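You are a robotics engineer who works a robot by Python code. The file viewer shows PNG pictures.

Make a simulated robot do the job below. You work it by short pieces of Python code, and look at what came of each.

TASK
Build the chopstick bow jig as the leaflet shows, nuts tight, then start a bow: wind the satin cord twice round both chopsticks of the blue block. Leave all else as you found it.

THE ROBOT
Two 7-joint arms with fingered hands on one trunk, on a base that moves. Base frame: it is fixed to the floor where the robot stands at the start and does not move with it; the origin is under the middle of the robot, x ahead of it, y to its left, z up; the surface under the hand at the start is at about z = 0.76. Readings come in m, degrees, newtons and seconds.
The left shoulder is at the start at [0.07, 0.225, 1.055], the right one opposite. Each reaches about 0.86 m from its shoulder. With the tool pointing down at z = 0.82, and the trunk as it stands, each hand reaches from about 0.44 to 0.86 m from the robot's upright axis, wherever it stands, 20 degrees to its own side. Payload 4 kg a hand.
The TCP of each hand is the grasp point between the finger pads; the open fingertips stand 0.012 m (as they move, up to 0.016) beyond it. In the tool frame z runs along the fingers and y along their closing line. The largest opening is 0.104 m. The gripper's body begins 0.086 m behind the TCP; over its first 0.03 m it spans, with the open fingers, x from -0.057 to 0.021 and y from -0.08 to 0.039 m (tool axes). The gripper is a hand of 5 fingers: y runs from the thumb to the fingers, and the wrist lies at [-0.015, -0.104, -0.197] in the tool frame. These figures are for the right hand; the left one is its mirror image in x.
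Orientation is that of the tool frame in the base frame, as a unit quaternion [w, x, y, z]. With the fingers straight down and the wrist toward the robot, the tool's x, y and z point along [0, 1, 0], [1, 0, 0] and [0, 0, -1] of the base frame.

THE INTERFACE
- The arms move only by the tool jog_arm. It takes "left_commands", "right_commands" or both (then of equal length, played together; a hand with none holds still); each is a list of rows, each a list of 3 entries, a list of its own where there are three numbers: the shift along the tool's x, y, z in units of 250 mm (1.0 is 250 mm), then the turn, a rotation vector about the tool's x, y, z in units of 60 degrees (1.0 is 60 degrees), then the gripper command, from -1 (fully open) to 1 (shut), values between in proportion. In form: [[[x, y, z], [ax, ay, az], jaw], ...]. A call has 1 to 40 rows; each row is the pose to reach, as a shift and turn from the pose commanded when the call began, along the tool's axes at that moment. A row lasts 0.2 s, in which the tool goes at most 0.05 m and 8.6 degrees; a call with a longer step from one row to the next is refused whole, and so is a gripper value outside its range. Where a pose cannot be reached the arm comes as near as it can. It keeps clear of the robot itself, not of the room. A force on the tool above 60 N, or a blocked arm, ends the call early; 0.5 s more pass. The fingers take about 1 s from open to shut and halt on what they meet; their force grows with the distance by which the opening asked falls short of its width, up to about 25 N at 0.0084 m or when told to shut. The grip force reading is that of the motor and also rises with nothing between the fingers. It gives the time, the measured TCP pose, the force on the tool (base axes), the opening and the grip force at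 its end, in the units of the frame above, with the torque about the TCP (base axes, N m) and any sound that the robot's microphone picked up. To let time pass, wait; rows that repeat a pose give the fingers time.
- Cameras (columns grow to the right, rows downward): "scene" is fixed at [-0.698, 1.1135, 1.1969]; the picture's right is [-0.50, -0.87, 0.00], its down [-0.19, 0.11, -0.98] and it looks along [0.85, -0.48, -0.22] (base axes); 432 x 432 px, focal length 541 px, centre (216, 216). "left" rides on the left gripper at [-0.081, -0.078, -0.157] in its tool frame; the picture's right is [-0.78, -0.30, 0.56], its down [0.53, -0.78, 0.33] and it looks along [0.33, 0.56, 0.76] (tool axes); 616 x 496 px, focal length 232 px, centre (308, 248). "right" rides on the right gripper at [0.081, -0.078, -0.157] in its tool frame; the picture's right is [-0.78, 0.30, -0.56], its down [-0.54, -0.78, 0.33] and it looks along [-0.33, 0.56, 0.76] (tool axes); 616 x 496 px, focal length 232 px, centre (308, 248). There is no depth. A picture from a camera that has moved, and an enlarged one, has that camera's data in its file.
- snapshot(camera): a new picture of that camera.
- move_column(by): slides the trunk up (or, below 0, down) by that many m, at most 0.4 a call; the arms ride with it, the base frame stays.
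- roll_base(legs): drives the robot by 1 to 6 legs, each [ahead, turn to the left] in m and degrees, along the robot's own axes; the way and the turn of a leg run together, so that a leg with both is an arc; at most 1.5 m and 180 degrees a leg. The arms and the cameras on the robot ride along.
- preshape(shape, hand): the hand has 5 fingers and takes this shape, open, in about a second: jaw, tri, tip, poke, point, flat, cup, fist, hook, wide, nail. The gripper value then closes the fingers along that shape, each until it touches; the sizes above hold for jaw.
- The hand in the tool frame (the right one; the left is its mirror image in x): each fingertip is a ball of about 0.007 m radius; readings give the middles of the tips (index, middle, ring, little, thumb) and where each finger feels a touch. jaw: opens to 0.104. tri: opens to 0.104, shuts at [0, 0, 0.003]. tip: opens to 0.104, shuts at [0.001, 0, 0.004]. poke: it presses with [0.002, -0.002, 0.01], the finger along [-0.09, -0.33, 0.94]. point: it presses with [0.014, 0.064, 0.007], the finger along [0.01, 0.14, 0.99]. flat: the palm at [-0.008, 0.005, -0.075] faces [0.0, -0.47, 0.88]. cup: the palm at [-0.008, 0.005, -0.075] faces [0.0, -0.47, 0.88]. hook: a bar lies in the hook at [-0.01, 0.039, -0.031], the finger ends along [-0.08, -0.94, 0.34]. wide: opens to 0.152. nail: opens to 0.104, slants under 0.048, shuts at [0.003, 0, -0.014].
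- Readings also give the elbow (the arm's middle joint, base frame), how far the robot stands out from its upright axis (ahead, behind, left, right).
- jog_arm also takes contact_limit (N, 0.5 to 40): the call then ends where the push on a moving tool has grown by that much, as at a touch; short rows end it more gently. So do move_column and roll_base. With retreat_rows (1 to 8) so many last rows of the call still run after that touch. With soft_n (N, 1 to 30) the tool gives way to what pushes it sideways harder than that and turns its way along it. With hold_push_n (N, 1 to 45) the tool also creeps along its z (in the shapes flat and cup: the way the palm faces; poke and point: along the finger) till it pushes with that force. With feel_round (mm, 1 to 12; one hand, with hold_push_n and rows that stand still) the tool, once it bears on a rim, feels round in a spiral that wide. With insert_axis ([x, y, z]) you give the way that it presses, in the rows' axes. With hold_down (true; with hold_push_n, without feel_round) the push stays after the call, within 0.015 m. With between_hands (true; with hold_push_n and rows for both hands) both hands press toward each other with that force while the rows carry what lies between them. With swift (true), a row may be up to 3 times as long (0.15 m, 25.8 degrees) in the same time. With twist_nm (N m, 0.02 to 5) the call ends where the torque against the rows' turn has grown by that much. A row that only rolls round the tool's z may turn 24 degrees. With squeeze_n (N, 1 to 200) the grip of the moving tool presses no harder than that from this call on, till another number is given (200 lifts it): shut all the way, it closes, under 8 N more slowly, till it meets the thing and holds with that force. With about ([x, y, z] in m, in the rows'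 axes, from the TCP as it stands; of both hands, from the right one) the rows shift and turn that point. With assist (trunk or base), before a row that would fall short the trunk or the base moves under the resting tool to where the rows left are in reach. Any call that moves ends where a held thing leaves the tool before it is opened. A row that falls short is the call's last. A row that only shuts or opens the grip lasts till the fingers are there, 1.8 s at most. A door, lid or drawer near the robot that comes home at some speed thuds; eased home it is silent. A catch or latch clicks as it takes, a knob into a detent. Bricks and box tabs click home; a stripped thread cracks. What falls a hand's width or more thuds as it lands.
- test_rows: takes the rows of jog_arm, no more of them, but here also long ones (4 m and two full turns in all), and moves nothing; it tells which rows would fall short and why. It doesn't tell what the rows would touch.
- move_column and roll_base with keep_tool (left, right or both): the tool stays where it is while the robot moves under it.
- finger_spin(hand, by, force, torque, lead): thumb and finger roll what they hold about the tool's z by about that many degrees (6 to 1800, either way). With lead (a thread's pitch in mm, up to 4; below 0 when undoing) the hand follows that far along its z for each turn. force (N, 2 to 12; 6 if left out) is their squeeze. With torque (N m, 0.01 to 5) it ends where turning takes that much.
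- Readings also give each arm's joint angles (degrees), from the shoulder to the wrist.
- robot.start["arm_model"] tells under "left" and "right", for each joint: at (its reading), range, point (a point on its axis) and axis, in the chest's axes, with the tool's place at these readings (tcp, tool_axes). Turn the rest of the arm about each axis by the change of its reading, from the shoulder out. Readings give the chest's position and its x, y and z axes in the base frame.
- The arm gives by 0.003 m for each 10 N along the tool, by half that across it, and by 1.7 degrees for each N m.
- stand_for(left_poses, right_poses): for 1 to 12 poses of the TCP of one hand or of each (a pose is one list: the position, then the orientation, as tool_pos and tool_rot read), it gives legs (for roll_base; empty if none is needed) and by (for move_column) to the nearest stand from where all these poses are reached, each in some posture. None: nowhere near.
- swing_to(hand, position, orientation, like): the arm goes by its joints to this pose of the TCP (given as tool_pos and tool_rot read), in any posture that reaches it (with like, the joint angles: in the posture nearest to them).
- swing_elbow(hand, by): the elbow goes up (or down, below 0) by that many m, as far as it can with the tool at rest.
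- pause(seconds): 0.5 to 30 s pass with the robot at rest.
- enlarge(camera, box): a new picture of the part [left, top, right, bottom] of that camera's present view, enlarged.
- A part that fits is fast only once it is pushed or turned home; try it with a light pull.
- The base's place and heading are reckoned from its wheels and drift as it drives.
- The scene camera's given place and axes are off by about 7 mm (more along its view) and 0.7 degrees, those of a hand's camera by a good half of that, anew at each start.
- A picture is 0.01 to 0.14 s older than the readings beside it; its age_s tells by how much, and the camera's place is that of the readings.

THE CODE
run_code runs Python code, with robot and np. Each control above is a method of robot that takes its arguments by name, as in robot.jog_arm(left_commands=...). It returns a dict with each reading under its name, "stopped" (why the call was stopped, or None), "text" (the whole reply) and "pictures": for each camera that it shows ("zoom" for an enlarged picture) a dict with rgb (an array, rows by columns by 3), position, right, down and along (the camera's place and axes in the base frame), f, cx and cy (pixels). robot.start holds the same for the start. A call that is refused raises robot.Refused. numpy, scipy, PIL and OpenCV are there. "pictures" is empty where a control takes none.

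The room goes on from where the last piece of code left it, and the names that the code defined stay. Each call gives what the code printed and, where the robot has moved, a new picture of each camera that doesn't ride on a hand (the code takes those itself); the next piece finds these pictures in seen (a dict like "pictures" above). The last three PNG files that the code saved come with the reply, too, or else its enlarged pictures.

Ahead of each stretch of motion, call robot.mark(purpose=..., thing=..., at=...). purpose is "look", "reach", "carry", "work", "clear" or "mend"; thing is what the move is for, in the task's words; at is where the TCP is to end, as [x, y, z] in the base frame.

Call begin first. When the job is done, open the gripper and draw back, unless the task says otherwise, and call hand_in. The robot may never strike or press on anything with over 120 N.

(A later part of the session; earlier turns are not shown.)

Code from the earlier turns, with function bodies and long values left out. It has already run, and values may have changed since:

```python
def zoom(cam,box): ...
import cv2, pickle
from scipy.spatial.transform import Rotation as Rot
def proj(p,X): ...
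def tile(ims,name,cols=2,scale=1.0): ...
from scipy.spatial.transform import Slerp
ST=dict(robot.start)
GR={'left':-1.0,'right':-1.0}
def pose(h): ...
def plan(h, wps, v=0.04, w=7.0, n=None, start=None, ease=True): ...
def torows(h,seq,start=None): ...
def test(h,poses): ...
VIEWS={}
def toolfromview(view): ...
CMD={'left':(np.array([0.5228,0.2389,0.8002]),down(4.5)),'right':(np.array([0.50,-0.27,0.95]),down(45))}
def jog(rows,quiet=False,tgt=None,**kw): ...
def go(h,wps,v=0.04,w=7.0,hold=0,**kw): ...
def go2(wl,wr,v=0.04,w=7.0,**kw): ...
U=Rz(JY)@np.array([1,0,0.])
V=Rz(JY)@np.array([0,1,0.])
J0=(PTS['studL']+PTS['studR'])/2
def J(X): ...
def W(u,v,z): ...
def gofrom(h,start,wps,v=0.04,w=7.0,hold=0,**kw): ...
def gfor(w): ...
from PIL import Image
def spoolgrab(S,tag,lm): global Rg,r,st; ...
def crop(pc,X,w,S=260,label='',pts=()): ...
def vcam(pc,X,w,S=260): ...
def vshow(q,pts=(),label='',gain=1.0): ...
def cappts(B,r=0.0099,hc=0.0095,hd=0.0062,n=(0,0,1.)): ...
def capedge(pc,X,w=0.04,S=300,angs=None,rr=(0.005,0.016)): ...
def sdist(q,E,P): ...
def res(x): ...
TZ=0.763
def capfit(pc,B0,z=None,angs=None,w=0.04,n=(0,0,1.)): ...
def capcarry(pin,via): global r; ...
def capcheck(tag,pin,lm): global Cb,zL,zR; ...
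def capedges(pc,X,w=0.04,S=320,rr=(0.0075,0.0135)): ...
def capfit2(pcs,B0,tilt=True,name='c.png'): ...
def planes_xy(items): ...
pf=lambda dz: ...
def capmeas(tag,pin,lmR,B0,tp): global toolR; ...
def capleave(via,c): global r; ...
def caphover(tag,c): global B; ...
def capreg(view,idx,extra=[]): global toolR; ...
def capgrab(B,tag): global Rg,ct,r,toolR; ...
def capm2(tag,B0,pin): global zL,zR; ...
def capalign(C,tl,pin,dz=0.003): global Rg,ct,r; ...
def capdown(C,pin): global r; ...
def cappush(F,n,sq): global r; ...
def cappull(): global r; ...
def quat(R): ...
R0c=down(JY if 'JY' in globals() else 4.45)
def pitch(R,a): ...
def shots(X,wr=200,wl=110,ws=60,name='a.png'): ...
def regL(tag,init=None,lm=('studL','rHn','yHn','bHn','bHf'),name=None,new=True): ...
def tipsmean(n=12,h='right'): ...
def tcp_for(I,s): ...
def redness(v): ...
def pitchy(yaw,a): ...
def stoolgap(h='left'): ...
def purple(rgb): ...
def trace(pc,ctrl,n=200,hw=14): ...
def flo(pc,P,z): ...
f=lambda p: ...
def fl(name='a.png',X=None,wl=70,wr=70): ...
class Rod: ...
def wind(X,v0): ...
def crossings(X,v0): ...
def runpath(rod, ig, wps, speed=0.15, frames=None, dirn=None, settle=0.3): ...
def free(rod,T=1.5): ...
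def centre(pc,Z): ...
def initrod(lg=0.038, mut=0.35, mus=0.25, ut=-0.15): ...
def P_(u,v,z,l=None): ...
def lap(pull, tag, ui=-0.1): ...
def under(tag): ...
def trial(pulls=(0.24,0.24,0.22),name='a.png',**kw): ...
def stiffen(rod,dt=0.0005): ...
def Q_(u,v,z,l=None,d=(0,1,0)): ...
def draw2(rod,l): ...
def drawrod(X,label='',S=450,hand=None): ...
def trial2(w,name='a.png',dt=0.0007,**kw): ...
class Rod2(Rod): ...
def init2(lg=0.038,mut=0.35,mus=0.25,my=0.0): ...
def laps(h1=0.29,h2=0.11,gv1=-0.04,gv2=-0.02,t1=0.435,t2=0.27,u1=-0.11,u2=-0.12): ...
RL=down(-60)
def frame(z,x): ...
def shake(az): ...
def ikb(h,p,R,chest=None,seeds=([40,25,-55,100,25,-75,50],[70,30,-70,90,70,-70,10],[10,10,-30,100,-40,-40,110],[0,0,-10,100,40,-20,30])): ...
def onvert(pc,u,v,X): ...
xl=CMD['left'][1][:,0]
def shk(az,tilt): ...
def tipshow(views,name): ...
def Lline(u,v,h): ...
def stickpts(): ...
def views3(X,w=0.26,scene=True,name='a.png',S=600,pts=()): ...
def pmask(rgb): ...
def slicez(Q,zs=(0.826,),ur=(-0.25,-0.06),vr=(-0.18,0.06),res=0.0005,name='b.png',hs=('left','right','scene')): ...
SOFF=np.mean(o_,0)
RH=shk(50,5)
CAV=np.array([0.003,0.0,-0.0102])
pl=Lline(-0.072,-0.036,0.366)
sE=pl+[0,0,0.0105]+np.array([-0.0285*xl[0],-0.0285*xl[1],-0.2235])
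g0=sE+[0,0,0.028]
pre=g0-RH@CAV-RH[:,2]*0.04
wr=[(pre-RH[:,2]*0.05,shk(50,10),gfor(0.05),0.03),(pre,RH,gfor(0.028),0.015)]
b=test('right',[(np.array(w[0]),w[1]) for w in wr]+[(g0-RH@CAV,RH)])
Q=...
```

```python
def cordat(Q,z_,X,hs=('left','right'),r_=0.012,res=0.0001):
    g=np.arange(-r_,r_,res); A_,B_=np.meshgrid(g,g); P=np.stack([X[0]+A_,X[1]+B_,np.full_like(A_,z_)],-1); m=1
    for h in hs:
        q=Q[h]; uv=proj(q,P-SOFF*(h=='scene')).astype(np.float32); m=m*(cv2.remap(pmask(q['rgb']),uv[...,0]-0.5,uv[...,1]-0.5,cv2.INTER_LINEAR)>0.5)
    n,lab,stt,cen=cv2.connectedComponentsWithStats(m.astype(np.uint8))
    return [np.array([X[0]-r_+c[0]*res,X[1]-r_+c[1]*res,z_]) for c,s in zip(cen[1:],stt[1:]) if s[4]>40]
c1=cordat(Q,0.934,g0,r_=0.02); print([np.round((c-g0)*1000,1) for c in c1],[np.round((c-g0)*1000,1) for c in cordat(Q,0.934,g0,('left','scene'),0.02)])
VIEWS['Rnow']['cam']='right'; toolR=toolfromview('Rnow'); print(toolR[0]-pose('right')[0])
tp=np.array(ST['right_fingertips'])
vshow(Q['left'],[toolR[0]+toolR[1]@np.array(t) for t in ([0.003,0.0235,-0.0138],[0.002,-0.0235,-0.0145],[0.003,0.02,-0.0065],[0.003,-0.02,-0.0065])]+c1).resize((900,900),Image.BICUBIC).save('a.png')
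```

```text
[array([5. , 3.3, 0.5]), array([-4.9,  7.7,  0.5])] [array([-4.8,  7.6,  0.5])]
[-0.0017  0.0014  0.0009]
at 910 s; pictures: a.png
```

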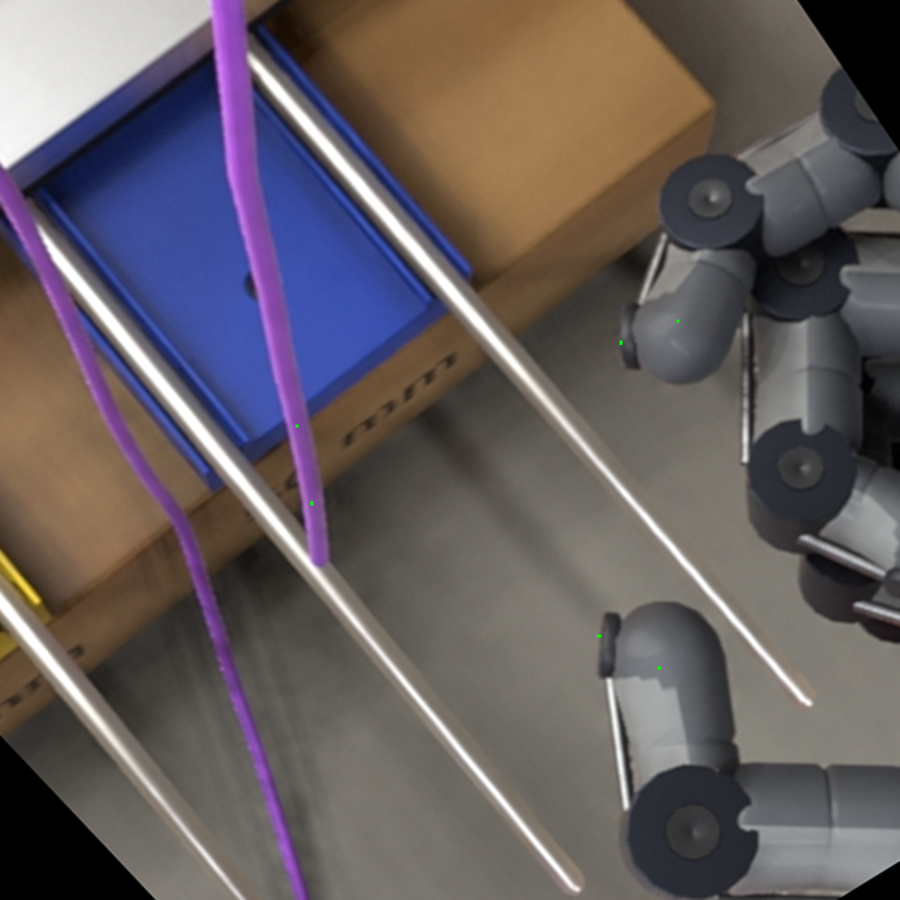

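```python
g1=np.r_[c1[1][:2],g0[2]]
r=gofrom('right',toolR,[(g1-RH@CAV-RH[:,2]*0.012,RH,gfor(0.024),0.012),(g1-RH@CAV,RH,gfor(0.010),0.004)],hold=1)
def handview():
    global Q,toolR
    Q=views3(g1,0.05,name=None) if False else None
def views2(X,w,S=700,name='a.png',pts=()):
    global Q
    Q=views3(X,w,scene=False,S=S,name=name,pts=pts); return Q
Q=views2(g1,0.05,pts=[g1])
toolR=toolfromview('Rnow'); cc=cordat(Q,g1[2],g1,r_=0.008); print([np.round(toolR[1].T@(c-toolR[0])*1000,1) for c in cc], ST['right_fingertips'])
```

```text
t=912.0 right: pos [ 0.5166 -0.0542  0.9281] yaw -40.00 z [ 0.6402  0.7635 -0.0855] F [0.3, 0.3, 0.4] T [-0.02, 0.0, 0.02] w 0.011 g 0.1 stop None
    right joints allow a turn about the tool's z of: [160.0, -10.0]
    meas-cmd mm [-1.1  1.   0.6] deg [0.47 0.21 0.03]
[array([  2.1,   5.2, -10.2]), array([  2. ,   2.1, -10.7])] [[0.0035, 0.0129, -0.0144], [-0.0087, -0.0038, -0.0467], [-0.0256, -0.0073, -0.0557], [-0.0355, -0.0079, -0.0623], [0.0024, -0.0134, -0.0156]]
at 912 s; pictures: scene, a.png
```

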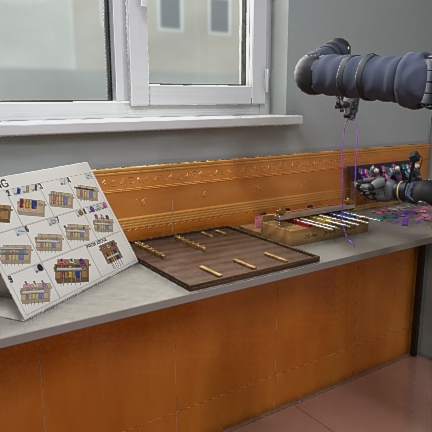

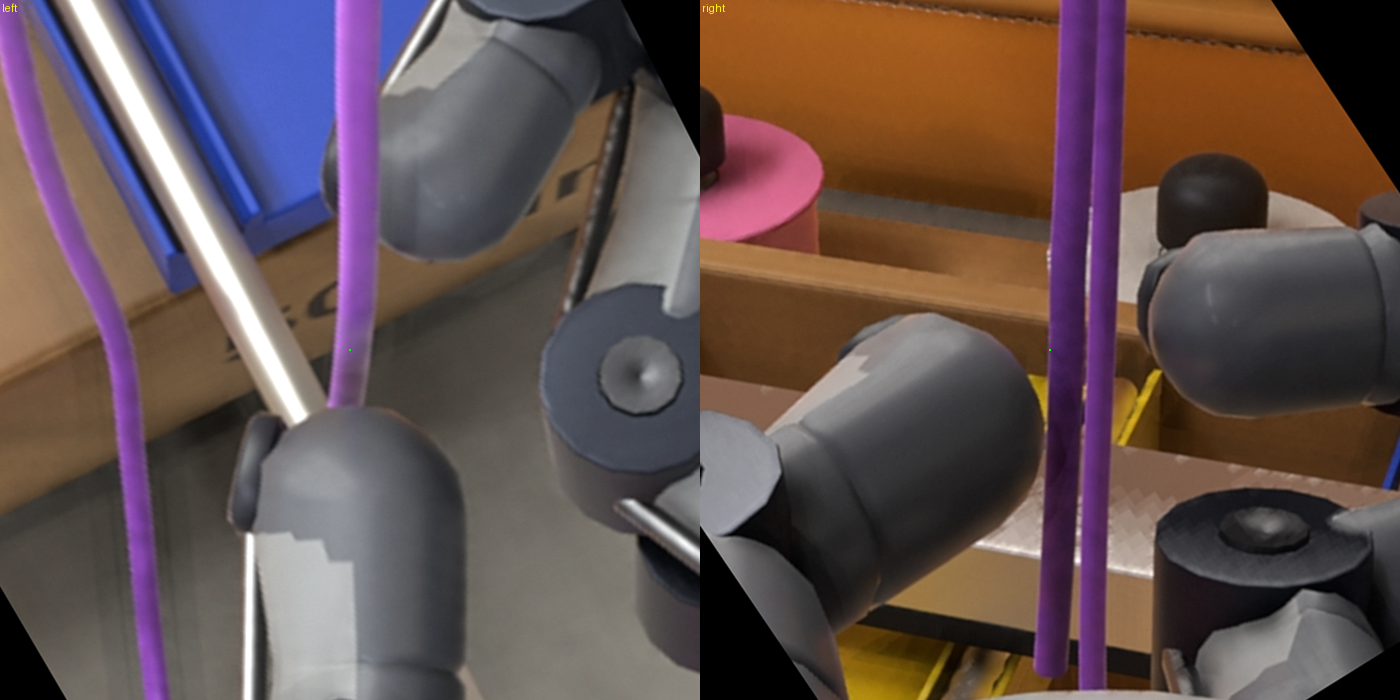

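```python
r=jog({'right':[[[0,0,0],[0,0,0],gfor(0.004)]]*2+[[[0,0,0],[0,0,0],1.0]]*2},squeeze_n=14)
Q=views2(g1,0.05,pts=[g1])
toolR=toolfromview('Rnow'); cc=cordat(Q,g1[2]+0.009,g1,r_=0.008); print([np.round(toolR[1].T@(c-toolR[0])*1000,1) for c in cc], ST['right_fingertips'],ST['left_grasp_force'])
```

```text
t=914.3 right: pos [ 0.5165 -0.0542  0.928 ] yaw -40.00 z [ 0.6402  0.7635 -0.0855] F [-0.8, 0.2, -0.3] T [-0.02, 0.01, 0.01] w 0.0 g 14.0 stop None
    left_mean force: [0.02, 0.03, 0.05] | right_mean force: [0.05, -0.08, -0.04] | right joints allow a turn about the tool's z of: [160.0, -10.0]
    meas-cmd mm [-1.2  1.   0.5] deg [0.47 0.21 0.03]
[array([ 10.8,   4. , -14.4]), array([ 10.6,  -1.2, -16. ])] [[0.0039, 0.0031, -0.0142], [-0.0093, -0.0038, -0.0487], [-0.024, -0.0076, -0.0569], [-0.0357, -0.0079, -0.0644], [0.0018, -0.0047, -0.0151]] 14.0
at 915 s; pictures: scene, a.png
```

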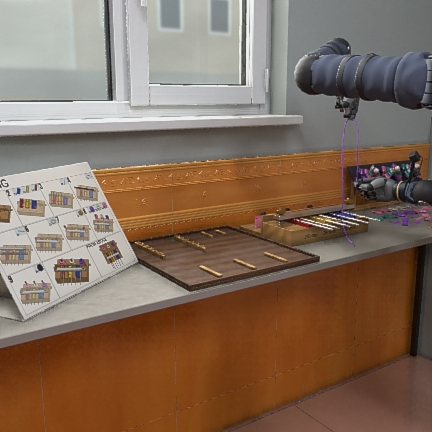

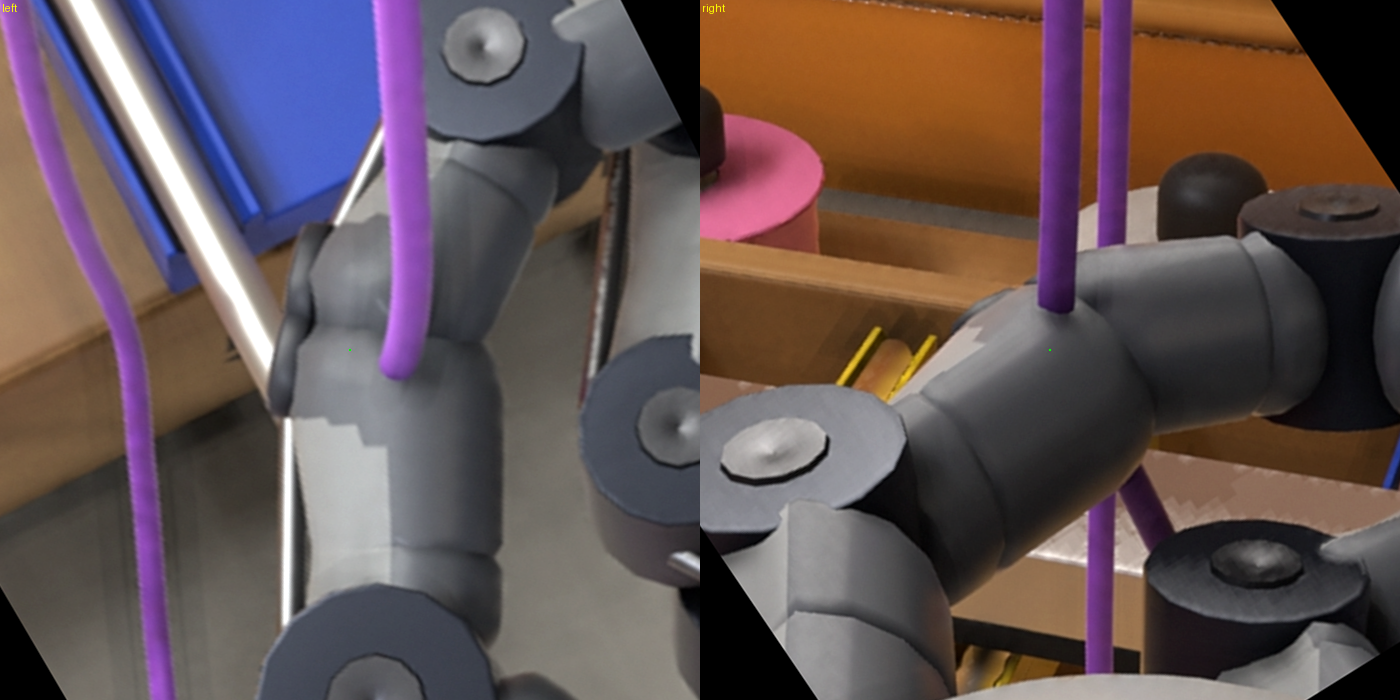

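```python
import inspect
for h in ('left','right'):
    print(h, pose(h)[0], np.round(pose(h)[1],3).tolist(), GR[h])
print({k:v for k,v in ST.items() if k not in ('pictures','text')}.keys())
```

```text
left [ 0.538  -0.0549  1.119 ] [[0.866, 0.5, 0.001], [0.5, -0.866, 0.004], [0.003, -0.003, -1.0]] 1.0
right [ 0.5165 -0.0542  0.928 ] [[0.058, 0.766, 0.64], [0.063, -0.643, 0.763], [0.996, -0.004, -0.085]] 1.0
dict_keys(['stopped', 'time_s', 'left_tool_pos', 'left_tool_rot', 'left_ft_force', 'left_wrist_torque', 'left_width', 'left_grasp_force', 'left_shape', 'left_fingertips', 'left_joint angles', 'left_elbow', 'right_tool_pos', 'right_tool_rot', 'right_ft_force', 'right_wrist_torque', 'right_width', 'right_grasp_force', 'right_shape', 'right_fingertips', 'right_joint angles', 'right_elbow', 'trunk travel left (down, up)', 'robot x, y, heading', 'stands out', 'chest position', 'chest axes', 'arm_model', "left joints allow a turn about the tool's z of", "right joints allow a turn about the tool's z of", 'left_mean force', 'left_touch', 'right_mean force', 'stopped in row 5 (left hand)', 'stopped in row 8 (left hand)', 'stopped in row 9 (left hand)', 'stopped in row 11 (left hand)', 'stopped in row 10 (left hand)', 'fingers rolled', 'strokes', 'stopped in row 26 (left hand)', 'right_touch', 'stopped in row 18 (right hand)', 'stopped in row 19 (right hand)', 'stopped in row 8 (right hand)', 'heard', 'stopped in row 10 (right hand)', 'stopped in row 9 (right hand)'])
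at 915 s; pictures: none, as the robot has not moved
```

```python
sn={c:robot.snapshot(camera=c)['pictures'][c] for c in ('left','right','scene')}
tile([sn['left'],sn['right'],sn['scene']],'a.png',3,1.0)
print(ST['right_width'],ST['right_grasp_force'],ST['left_width'],ST['left_grasp_force'],ST.get('right_touch'),ST.get('left_touch'))
print(ST['right_fingertips'], ST['left_fingertips'])
print(ST['right_joint angles'],ST['left_joint angles'])
X=pose('right')[0]+pose('right')[1]@np.array([0.003,0,-0.012])
Q=views3(X,0.10,name='b.png')
print(J0,U,V,xl)
```

```text
0.0 14.0 0.0 14.0 [[0.0012, 0.009, 0.008], None, None, None, None] [[-0.0064, 0.0089, -0.0062], None, None, None, None]
[[0.0039, 0.0031, -0.0142], [-0.0093, -0.0038, -0.0487], [-0.024, -0.0076, -0.0569], [-0.0357, -0.0079, -0.0644], [0.0018, -0.0047, -0.0151]] [[-0.0041, 0.0065, -0.0121], [0.0083, -0.0014, -0.0585], [0.0252, -0.0043, -0.0659], [0.0373, -0.0063, -0.0697], [-0.0025, -0.0056, -0.0136]]
[9.1, 15.8, -32.2, 99.3, -41.7, -24.1, 146.5] [93.7, 12.7, -77.8, 67.4, 91.4, -66.6, -5.4]
[ 0.6186 -0.0052  0.    ] [0.997  0.0776 0.    ] [-0.0776  0.997   0.    ] [0.8649 0.5019 0.0019]
at 915 s; pictures: a.png, b.png
```

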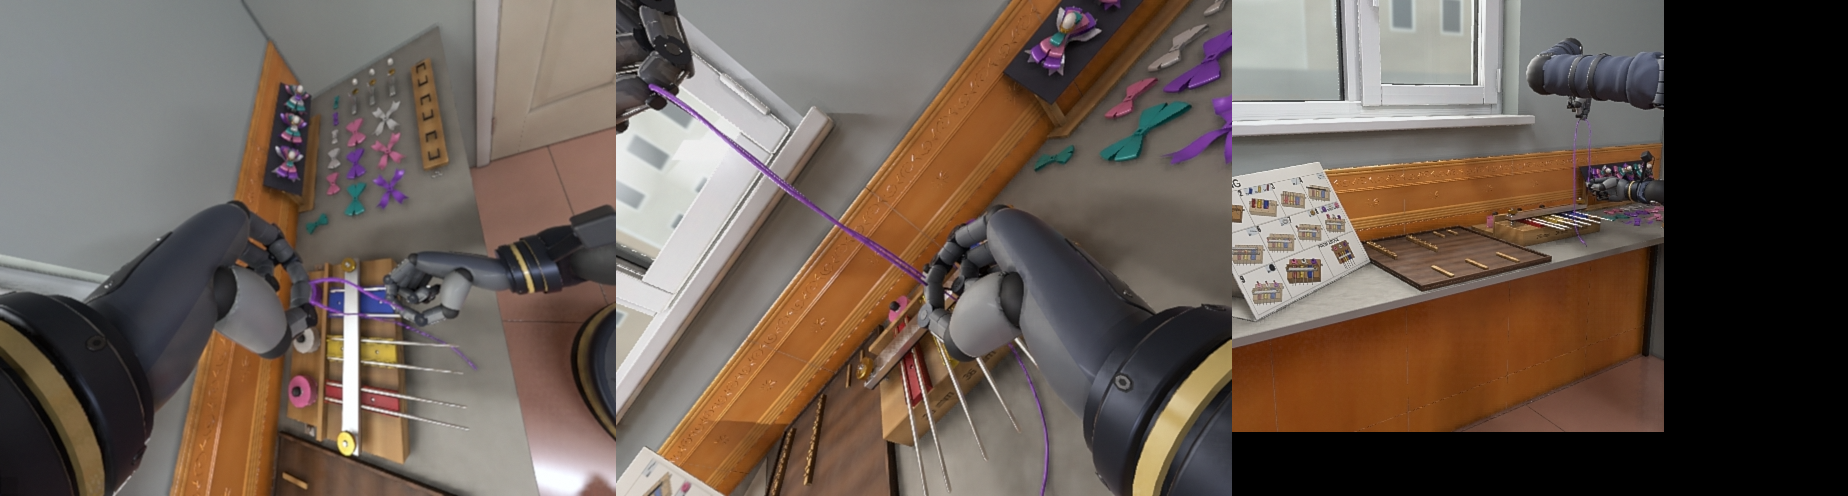

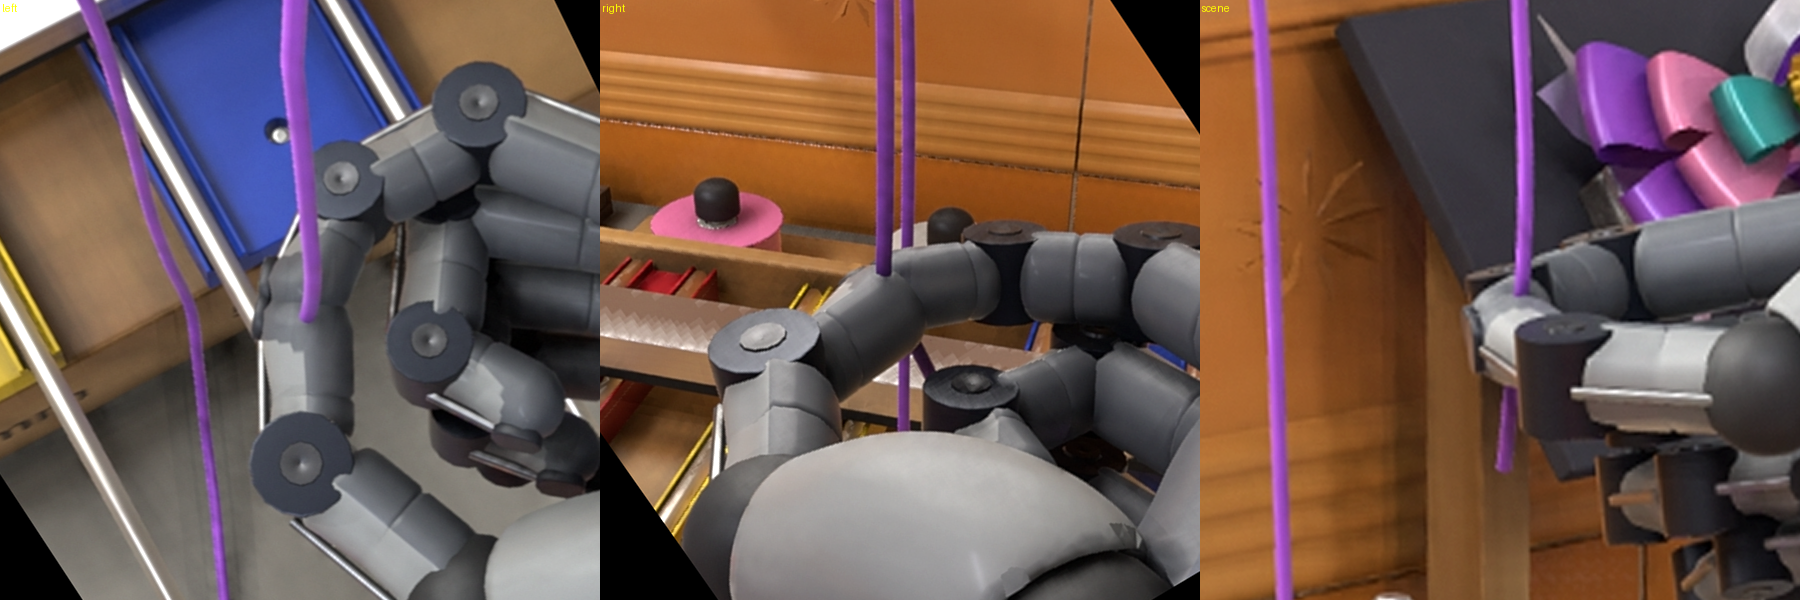

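```python
z=zoom('scene',[0,230,110,320]); z2=zoom('scene',[60,225,140,305]); z3=zoom('scene',[0,160,145,320])
tile([z,z2,z3],'a.png',3,1.4)
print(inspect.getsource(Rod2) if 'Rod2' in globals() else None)
```

```text
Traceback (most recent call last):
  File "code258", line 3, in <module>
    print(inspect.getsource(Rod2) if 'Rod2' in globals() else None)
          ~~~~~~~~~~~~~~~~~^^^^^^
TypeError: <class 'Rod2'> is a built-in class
at 915 s; pictures: a.png
```

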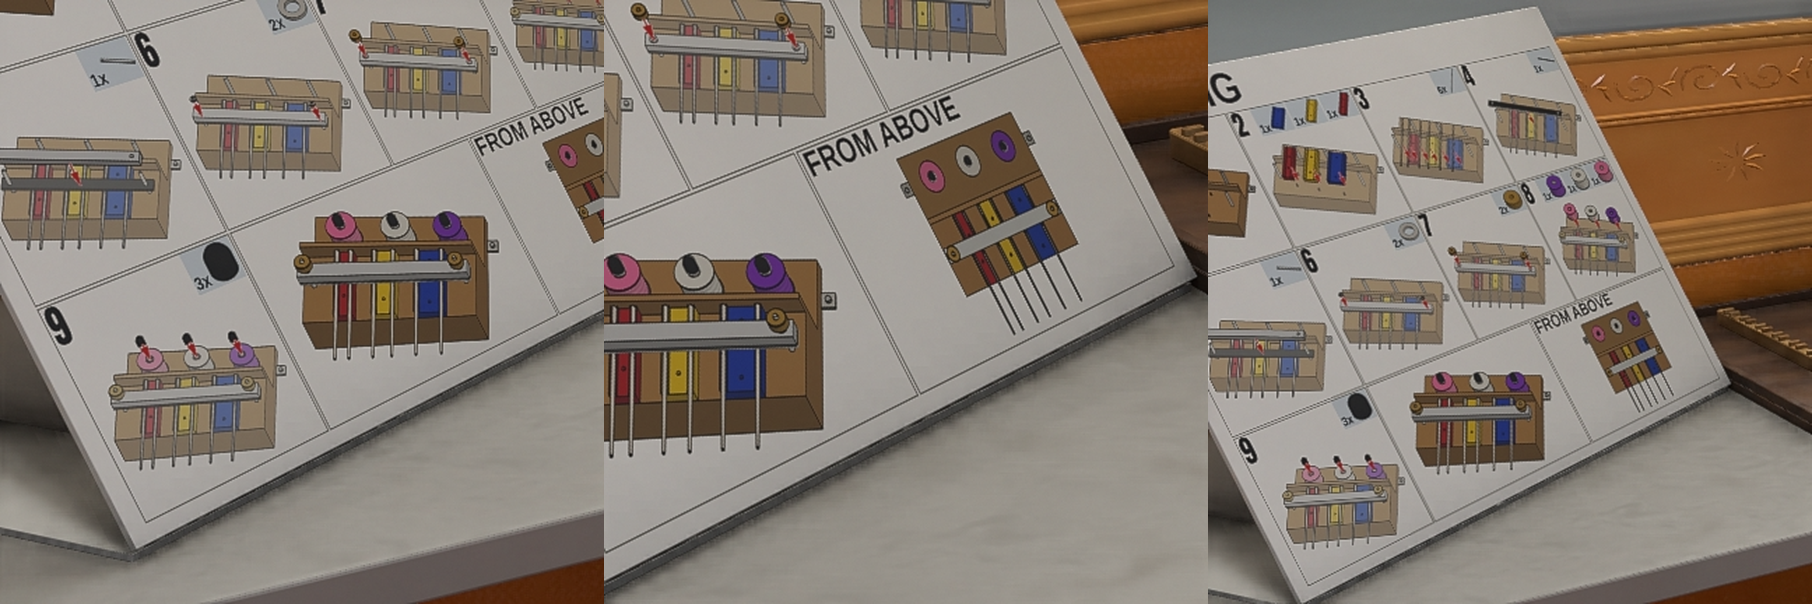

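```python
def Rp(u,v,h,R): return W(u,v,TZ+h)-R@np.array([0.003,0,-0.013])
print(np.round(R0c,3), ST['chest position'])
pts=[(-0.085,-0.19,0.36),(-0.065,-0.30,0.44),(-0.07,-0.29,0.34),(-0.14,-0.24,0.29),(-0.205,-0.17,0.29),(-0.205,-0.04,0.29),(-0.12,-0.045,0.35),(-0.11,-0.05,0.435),(-0.10,-0.18,0.405),(-0.10,-0.29,0.17),(-0.205,-0.15,0.11),(-0.205,-0.045,0.11),(-0.12,-0.05,0.27),(-0.12,-0.245,0.015)]
for a in (0,25,45):
    print('pitch',a)
    for p in pts:
        R=pitch(R0c,a); o=ikb('right',Rp(*p,R),R)[0]
        print(p,np.round(o[0]),round(o[1]*1000,1),np.round(o[2],1))
print([ (j['range']) for j in robot.start['arm_model']['right']['joints']] if 'joints' in robot.start['arm_model']['right'] else robot.start['arm_model']['right'])
```

```text
[[-0.078  0.997  0.   ]
 [ 0.997  0.078  0.   ]
 [ 0.     0.    -1.   ]] [-0.0879, -0.0007, 1.2213]
pitch 0
(-0.085, -0.19, 0.36) [ 74.  37. -50.  92.  53. -90.  36.] 0.1 24.5
(-0.065, -0.3, 0.44) [ 82.  39. -41.  75.  56. -94.  16.] 0.1 21.2
(-0.07, -0.29, 0.34) [ 69.  44. -43.  84.  55. -84.  22.] 0.1 30.6
(-0.14, -0.24, 0.29) [ 60.  51. -46. 106.  53. -84.  37.] 0.1 31.4
(-0.205, -0.17, 0.29) [ 61.  50. -52. 123.  50. -91.  53.] 0.1 21.5
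(-0.205, -0.04, 0.29) [  69.   29.  -64.  119.   44. -101.   68.] 0.1 13.8
(-0.12, -0.045, 0.35) [ 78.  24. -60.  99.  48. -97.  56.] 0.1 17.9
(-0.11, -0.05, 0.435) [  89.   22.  -59.   91.   56. -101.   52.] 0.1 14.5
(-0.1, -0.18, 0.405) [ 80.  37. -51.  94.  56. -95.  38.] 0.1 19.7
(-0.1, -0.29, 0.17) [ 47.  48. -44.  90.  47. -66.  26.] 0.1 48.8
(-0.205, -0.15, 0.11) [ 34.  43. -52. 115.  24. -76.  52.] 0.1 29.4
(-0.205, -0.045, 0.11) [ 37.  27. -58. 111.  15. -86.  57.] 0.1 29.0
(-0.12, -0.05, 0.27) [ 66.  25. -60. 101.  39. -92.  55.] 0.1 22.7
(-0.12, -0.245, 0.015) [ 33.  39. -47.  82.  31. -52.  32.] 0.0 61.6
pitch 25
(-0.085, -0.19, 0.36) [ 57.  43. -42. 111.  30. -74.  43.] 0.1 33.3
(-0.065, -0.3, 0.44) [ 66.  50. -36.  98.  48. -70.  27.] 0.1 44.7
(-0.07, -0.29, 0.34) [ 51.  52. -36. 103.  40. -60.  32.] 0.1 41.4
(-0.14, -0.24, 0.29) [ 38.  56. -35. 120.  28. -64.  46.] 0.1 23.6
(-0.205, -0.17, 0.29) [ 36.  51. -39. 136.  18. -79.  55.] 0.1 8.3
(-0.205, -0.04, 0.29) [ 42.  24. -51. 131.   1. -98.  53.] 0.1 12.6
(-0.12, -0.045, 0.35) [ 59.  24. -52. 116.  15. -92.  54.] 0.1 23.4
(-0.11, -0.05, 0.435) [ 75.  24. -53. 111.  27. -95.  54.] 0.1 20.2
(-0.1, -0.18, 0.405) [ 64.  43. -43. 113.  35. -80.  45.] 0.1 30.9
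(-0.1, -0.29, 0.17) [ 27.  51. -33. 102.  21. -42.  40.] 0.1 42.5
(-0.205, -0.15, 0.11) [  8.  38. -37. 120. -11. -56.  53.] 0.1 24.0
(-0.205, -0.045, 0.11) [ 13.  22. -47. 117. -22. -66.  53.] 0.1 27.5
(-0.12, -0.05, 0.27) [ 45.  23. -50. 115.   4. -83.  51.] 0.1 29.3
(-0.12, -0.245, 0.015) [ 12.  33. -29.  87.  -1. -28.  41.] 0.1 56.0
pitch 45
(-0.085, -0.19, 0.36) [ 39.  40. -32. 117.   6. -58.  47.] 0.1 26.6
(-0.065, -0.3, 0.44) [ 49.  53. -28. 107.  30. -50.  36.] 0.1 36.7
(-0.07, -0.29, 0.34) [ 33.  50. -25. 108.  17. -41.  41.] 0.1 35.5
(-0.14, -0.24, 0.29) [ 15.  47. -20. 123.   1. -46.  49.] 0.1 20.6
(-0.205, -0.17, 0.29) [ 11.  42. -26. 138. -11. -59.  52.] 0.1 6.1
(-0.205, -0.04, 0.29) [ 20.  19. -46. 133. -29. -74.  46.] 0.1 10.5
(-0.12, -0.045, 0.35) [ 40.  19. -44. 121. -14. -76.  47.] 0.1 22.7
(-0.11, -0.05, 0.435) [ 56.  21. -45. 120.  -2. -84.  48.] 0.1 23.9
(-0.1, -0.18, 0.405) [ 46.  42. -34. 121.  10. -66.  47.] 0.1 22.7
(-0.1, -0.29, 0.17) [  8.  36. -14. 101.  -0. -21.  37.] 0.1 43.4
(-0.205, -0.15, 0.11) [-11.  19. -19. 115. -39. -25.  54.] 0.1 29.4
(-0.205, -0.045, 0.11) [  1.  20. -44. 111. -56. -46.  71.] 0.1 32.7
(-0.12, -0.05, 0.27) [ 27.  19. -43. 117. -24. -63.  50.] 0.1 26.8
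(-0.12, -0.245, 0.015) [ 12.  36. -40.  80. -79. -24. 122.] 0.2 50.4
{'at': [87.84, 21.69, -64.49, 123.32, 62.16, -115.17, 86.96], 'range': [[-66.0, 170.0], [-23.0, 147.0], [-147.0, 147.0], [2.0, 144.0], [-164.0, 164.0], [-115.0, 115.0], [-172.0, 172.0]], 'point': [[0.0698, -0.1552, 0.0001], [0.0698, -0.2252, 0.0], [0.1618, -0.2618, -0.0034], [0.3832, -0.3304, -0.0031], [0.381, -0.2377, 0.0374], [0.335, -0.0472, 0.1151], [0.3682, -0.0472, 0.0712]], 'axis': [[0.0, -1.0, -0.0002], [-0.0376, 0.0002, -0.9993], [0.9285, -0.3697, -0.035], [-0.1252, -0.4003, 0.9078], [-0.2179, 0.9037, 0.3685], [0.7974, -0.0528, 0.6011], [0.602, 0.0002, -0.7985]], 'slides': [False, False, False, False, False, False, False], 'tcp': [0.4395, -0.0322, -0.0821], 'tool_axes': [[-0.0003, 1.0, 0.0001], [1.0, 0.0003, 0.0002], [0.0002, 0.0001, -1.0]]}
at 915 s; pictures: none, as the robot has not moved
```

```python
pL=pose('left')[0]+pose('left')[1]@np.array([-0.003,0,-0.0105]); print('left pinch',J(pL)-[0,0,TZ])
p0,R0_=CMD['right']; print(p0,pose('right')[0])
sl=Slerp([0,1],Rot.from_matrix(np.array([R0_,R0c])))
wr=[]
for f_,p in ((0.25,(-0.118,-0.095,0.20)),(0.65,(-0.105,-0.16,0.26)),(1.0,(-0.085,-0.205,0.335))):
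    R=sl(f_).as_matrix(); wr.append((Rp(*p,R),R,1.0))
seq=plan('right',wr,0.025,7.0,start=CMD['right'])
print(len(seq),[round(np.linalg.norm(p+R@np.array([0.003,0,-0.013])-pL)*1000) for p,R,g in seq])
r=robot.test_rows(right_commands=torows('right',seq,CMD['right'])); print(r['text'])
```

```text
left pinch [-0.0869 -0.0447  0.3665]
[ 0.5177 -0.0552  0.9275] [ 0.5165 -0.0542  0.928 ]
15 [196, 189, 183, 177, 171, 167, 164, 161, 159, 158, 157, 157, 158, 161, 163]
every row is in reach
right fingertips at the last pose, as now bent (base frame): [[0.553, -0.213, 1.1], [0.547, -0.228, 1.139], [0.545, -0.244, 1.147], [0.546, -0.255, 1.153], [0.546, -0.216, 1.101]]
at 915 s; pictures: scene
```

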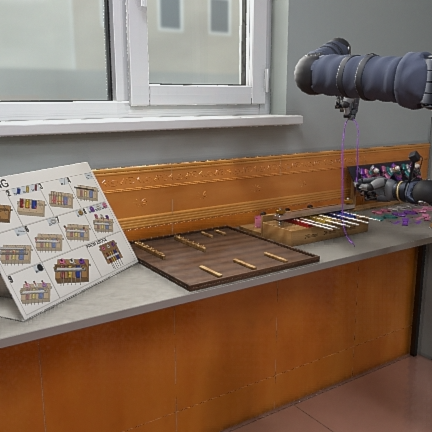

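```python
robot.mark(purpose="carry",thing="satin cord",at=[float(x) for x in wr[-1][0]])
r=jog({'right':torows('right',seq,CMD['right'])})
print(ST['right_joint angles'],ST['right_fingertips'],ST.get('right_touch'))
X=pose('right')[0]+pose('right')[1]@np.array([0.003,0,-0.012])
Q=views3(X,0.12,name='b.png')
Q=views3(W(-0.11,-0.08,TZ+0.2),0.5,name='a.png',pts=stickpts())
```

```text
t=918.2 right: pos [ 0.5498 -0.2171  1.0832] yaw 4.30 z [-0.0028 -0.0001 -1.    ] F [-0.4, 0.2, 0.5] T [-0.02, 0.04, 0.04] w 0.0 g 14.1 stop None
    right joints allow a turn about the tool's z of: [130.0, -110.0]
    meas-cmd mm [-0.2  2.  -1.8] deg [-0.01  0.16 -0.15]
[86.3, 45.6, -74.0, 93.0, 63.4, -75.7, 42.6] [[0.0054, 0.0023, -0.0144], [-0.0086, -0.0014, -0.0592], [-0.0258, -0.0041, -0.0653], [-0.0369, -0.0047, -0.0701], [0.0028, -0.0033, -0.0153]] [[0.0012, 0.009, 0.008], None, None, None, None]
at 918 s; pictures: scene, b.png, a.png
```

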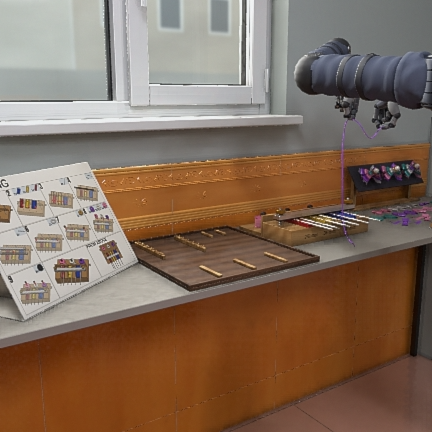

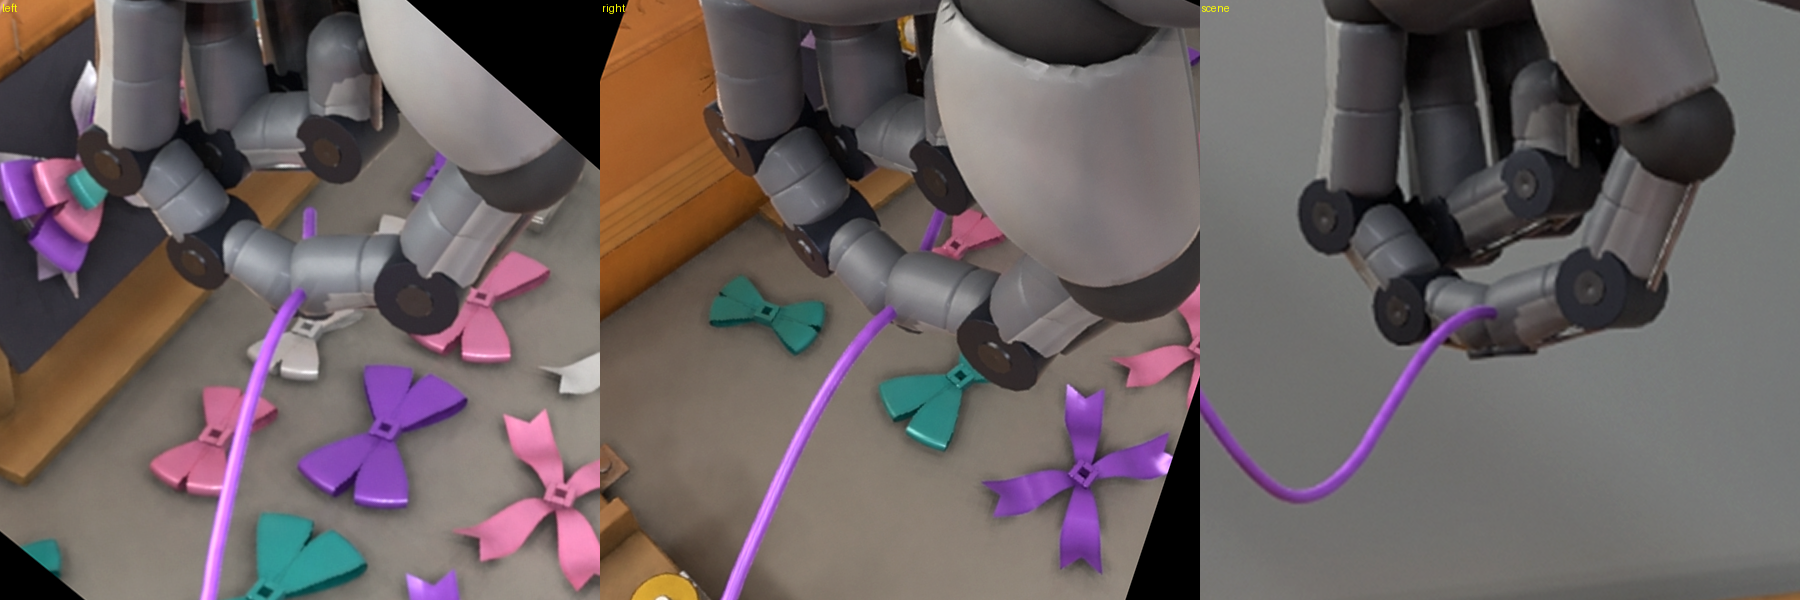

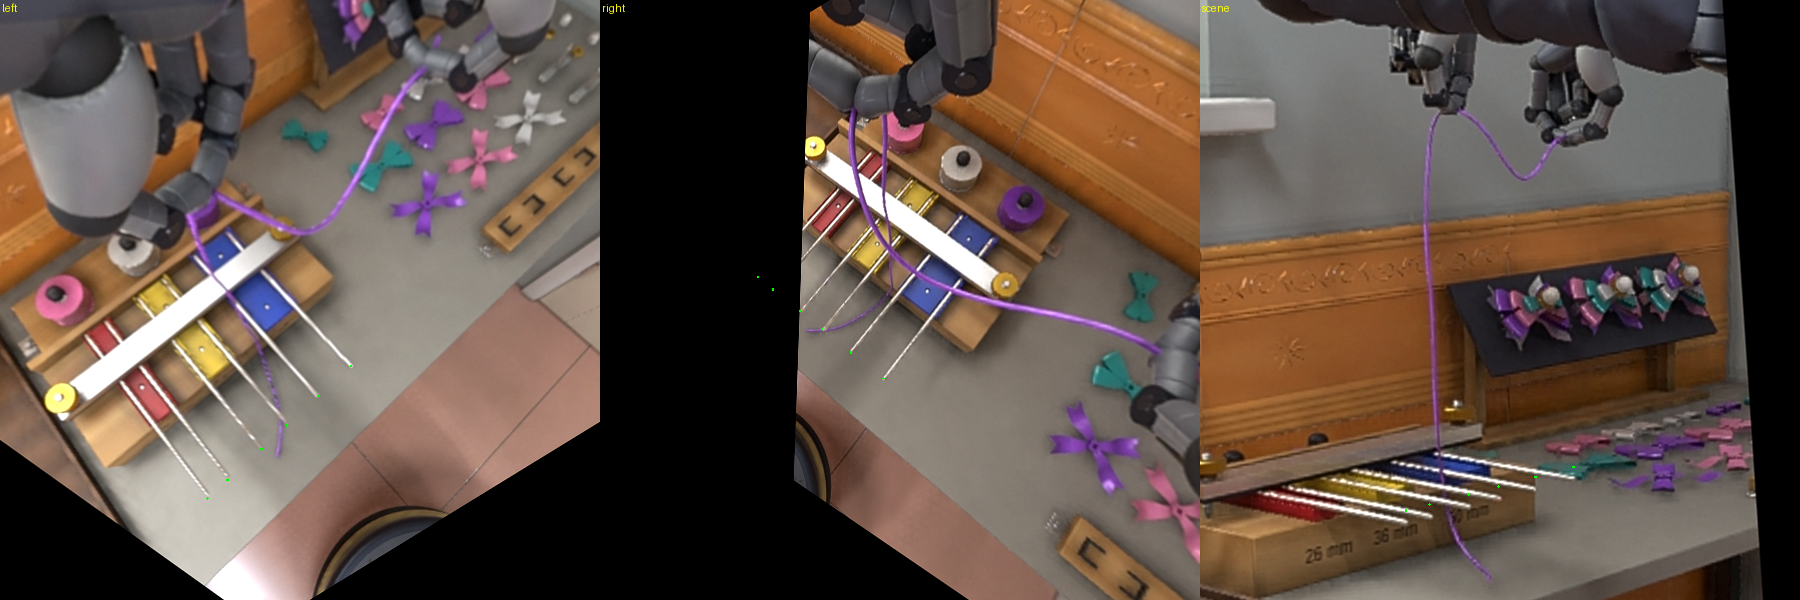

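```python
def Lp(u,v,h,R=None):
    R=RL if R is None else R
    return W(u,v,TZ+h)-R@np.array([-0.003,0,-0.0105])
wl=[(Lp(-0.078,-0.09,0.365),RL,1.0),(Lp(-0.075,-0.15,0.343),RL,1.0),(Lp(-0.078,-0.185,0.30),RL,1.0),(Lp(-0.08,-0.195,0.265),RL,1.0)]
wr=[(Rp(-0.08,-0.25,0.36,R0c),R0c,1.0),(Rp(-0.075,-0.305,0.385,R0c),R0c,1.0),(Rp(-0.072,-0.32,0.39,R0c),R0c,1.0),(Rp(-0.07,-0.32,0.39,R0c),R0c,1.0)]
n=12
sL=plan('left',wl,0.02,7,n,start=CMD['left']); sR=plan('right',wr,0.02,7,n,start=CMD['right'])
for a,b in zip(sL,sR):
    pa=a[0]+a[1]@np.array([-0.003,0,-0.0105]); pb=b[0]+b[1]@np.array([0.003,0,-0.013])
    print(np.round(J(pa)-[0,0,TZ],3),np.round(J(pb)-[0,0,TZ],3),round(np.linalg.norm(pa-pb)*1000),round(np.linalg.norm(pa-W(-0.095,-0.053,0.826))*1000))
r=robot.test_rows(left_commands=torows('left',sL,CMD['left']),right_commands=torows('right',sR,CMD['right'])); print(r['text'])
```

```text
[-0.085 -0.053  0.366] [-0.084 -0.21   0.338] 160 303
[-0.081 -0.071  0.366] [-0.083 -0.221  0.344] 151 303
[-0.078 -0.089  0.365] [-0.082 -0.231  0.35 ] 143 305
[-0.076 -0.107  0.362] [-0.081 -0.242  0.356] 135 305
[-0.075 -0.125  0.356] [-0.08  -0.253  0.361] 128 303
[-0.075 -0.142  0.348] [-0.079 -0.264  0.367] 123 299
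[-0.076 -0.157  0.338] [-0.078 -0.275  0.372] 123 295
[-0.077 -0.17   0.325] [-0.077 -0.286  0.377] 128 287
[-0.078 -0.181  0.309] [-0.076 -0.297  0.382] 138 277
[-0.078 -0.188  0.292] [-0.074 -0.309  0.386] 153 267
[-0.079 -0.193  0.274] [-0.072 -0.32   0.39 ] 172 254
[-0.08  -0.195  0.265] [-0.07 -0.32  0.39] 177 247
every row is in reach
left fingertips at the last pose, as now bent (base frame): [[0.555, -0.212, 1.03], [0.561, -0.199, 1.076], [0.575, -0.189, 1.083], [0.584, -0.181, 1.087], [0.55, -0.2, 1.031]]
right fingertips at the last pose, as now bent (base frame): [[0.576, -0.327, 1.154], [0.573, -0.341, 1.199], [0.572, -0.358, 1.206], [0.572, -0.37, 1.21], [0.57, -0.33, 1.155]]
at 918 s; pictures: scene
```

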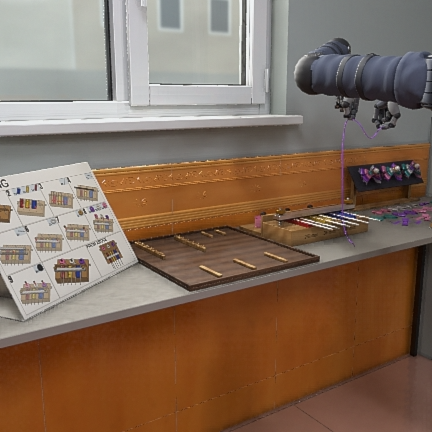

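```python
robot.mark(purpose="carry",thing="satin cord",at=[float(x) for x in wl[-1][0]])
r=jog({'left':torows('left',sL,CMD['left']),'right':torows('right',sR,CMD['right'])})
Q=views3(W(-0.11,-0.13,TZ+0.2),0.55,name='a.png',pts=stickpts())
Q=views3(W(-0.12,-0.06,TZ+0.06),0.25,name='b.png',pts=stickpts())
```

```text
t=921.1 left: pos [ 0.5552 -0.2025  1.0166] yaw -59.98 z [ 0.0004  0.0063 -1.    ] F [1.2, 0.3, -0.7] T [-0.02, 0.01, -0.01] w 0.0 g 13.8 stop None
    meas-cmd mm [-1.3  1.8 -0.9] deg [ 0.36 -0.02  0.02]
t=921.1 right: pos [ 0.5744 -0.3329  1.1385] yaw 4.46 z [-0.0029  0.0027 -1.    ] F [-0.2, 1.3, -0.3] T [0.02, 0.01, 0.0] w 0.0 g 13.7 stop None
    left joints allow a turn about the tool's z of: [0.0, -40.0] | right joints allow a turn about the tool's z of: [120.0, -70.0]
    meas-cmd mm [ 0.6 -0.3 -1.5] deg [0.16 0.17 0.01]
at 922 s; pictures: scene, a.png, b.png
```

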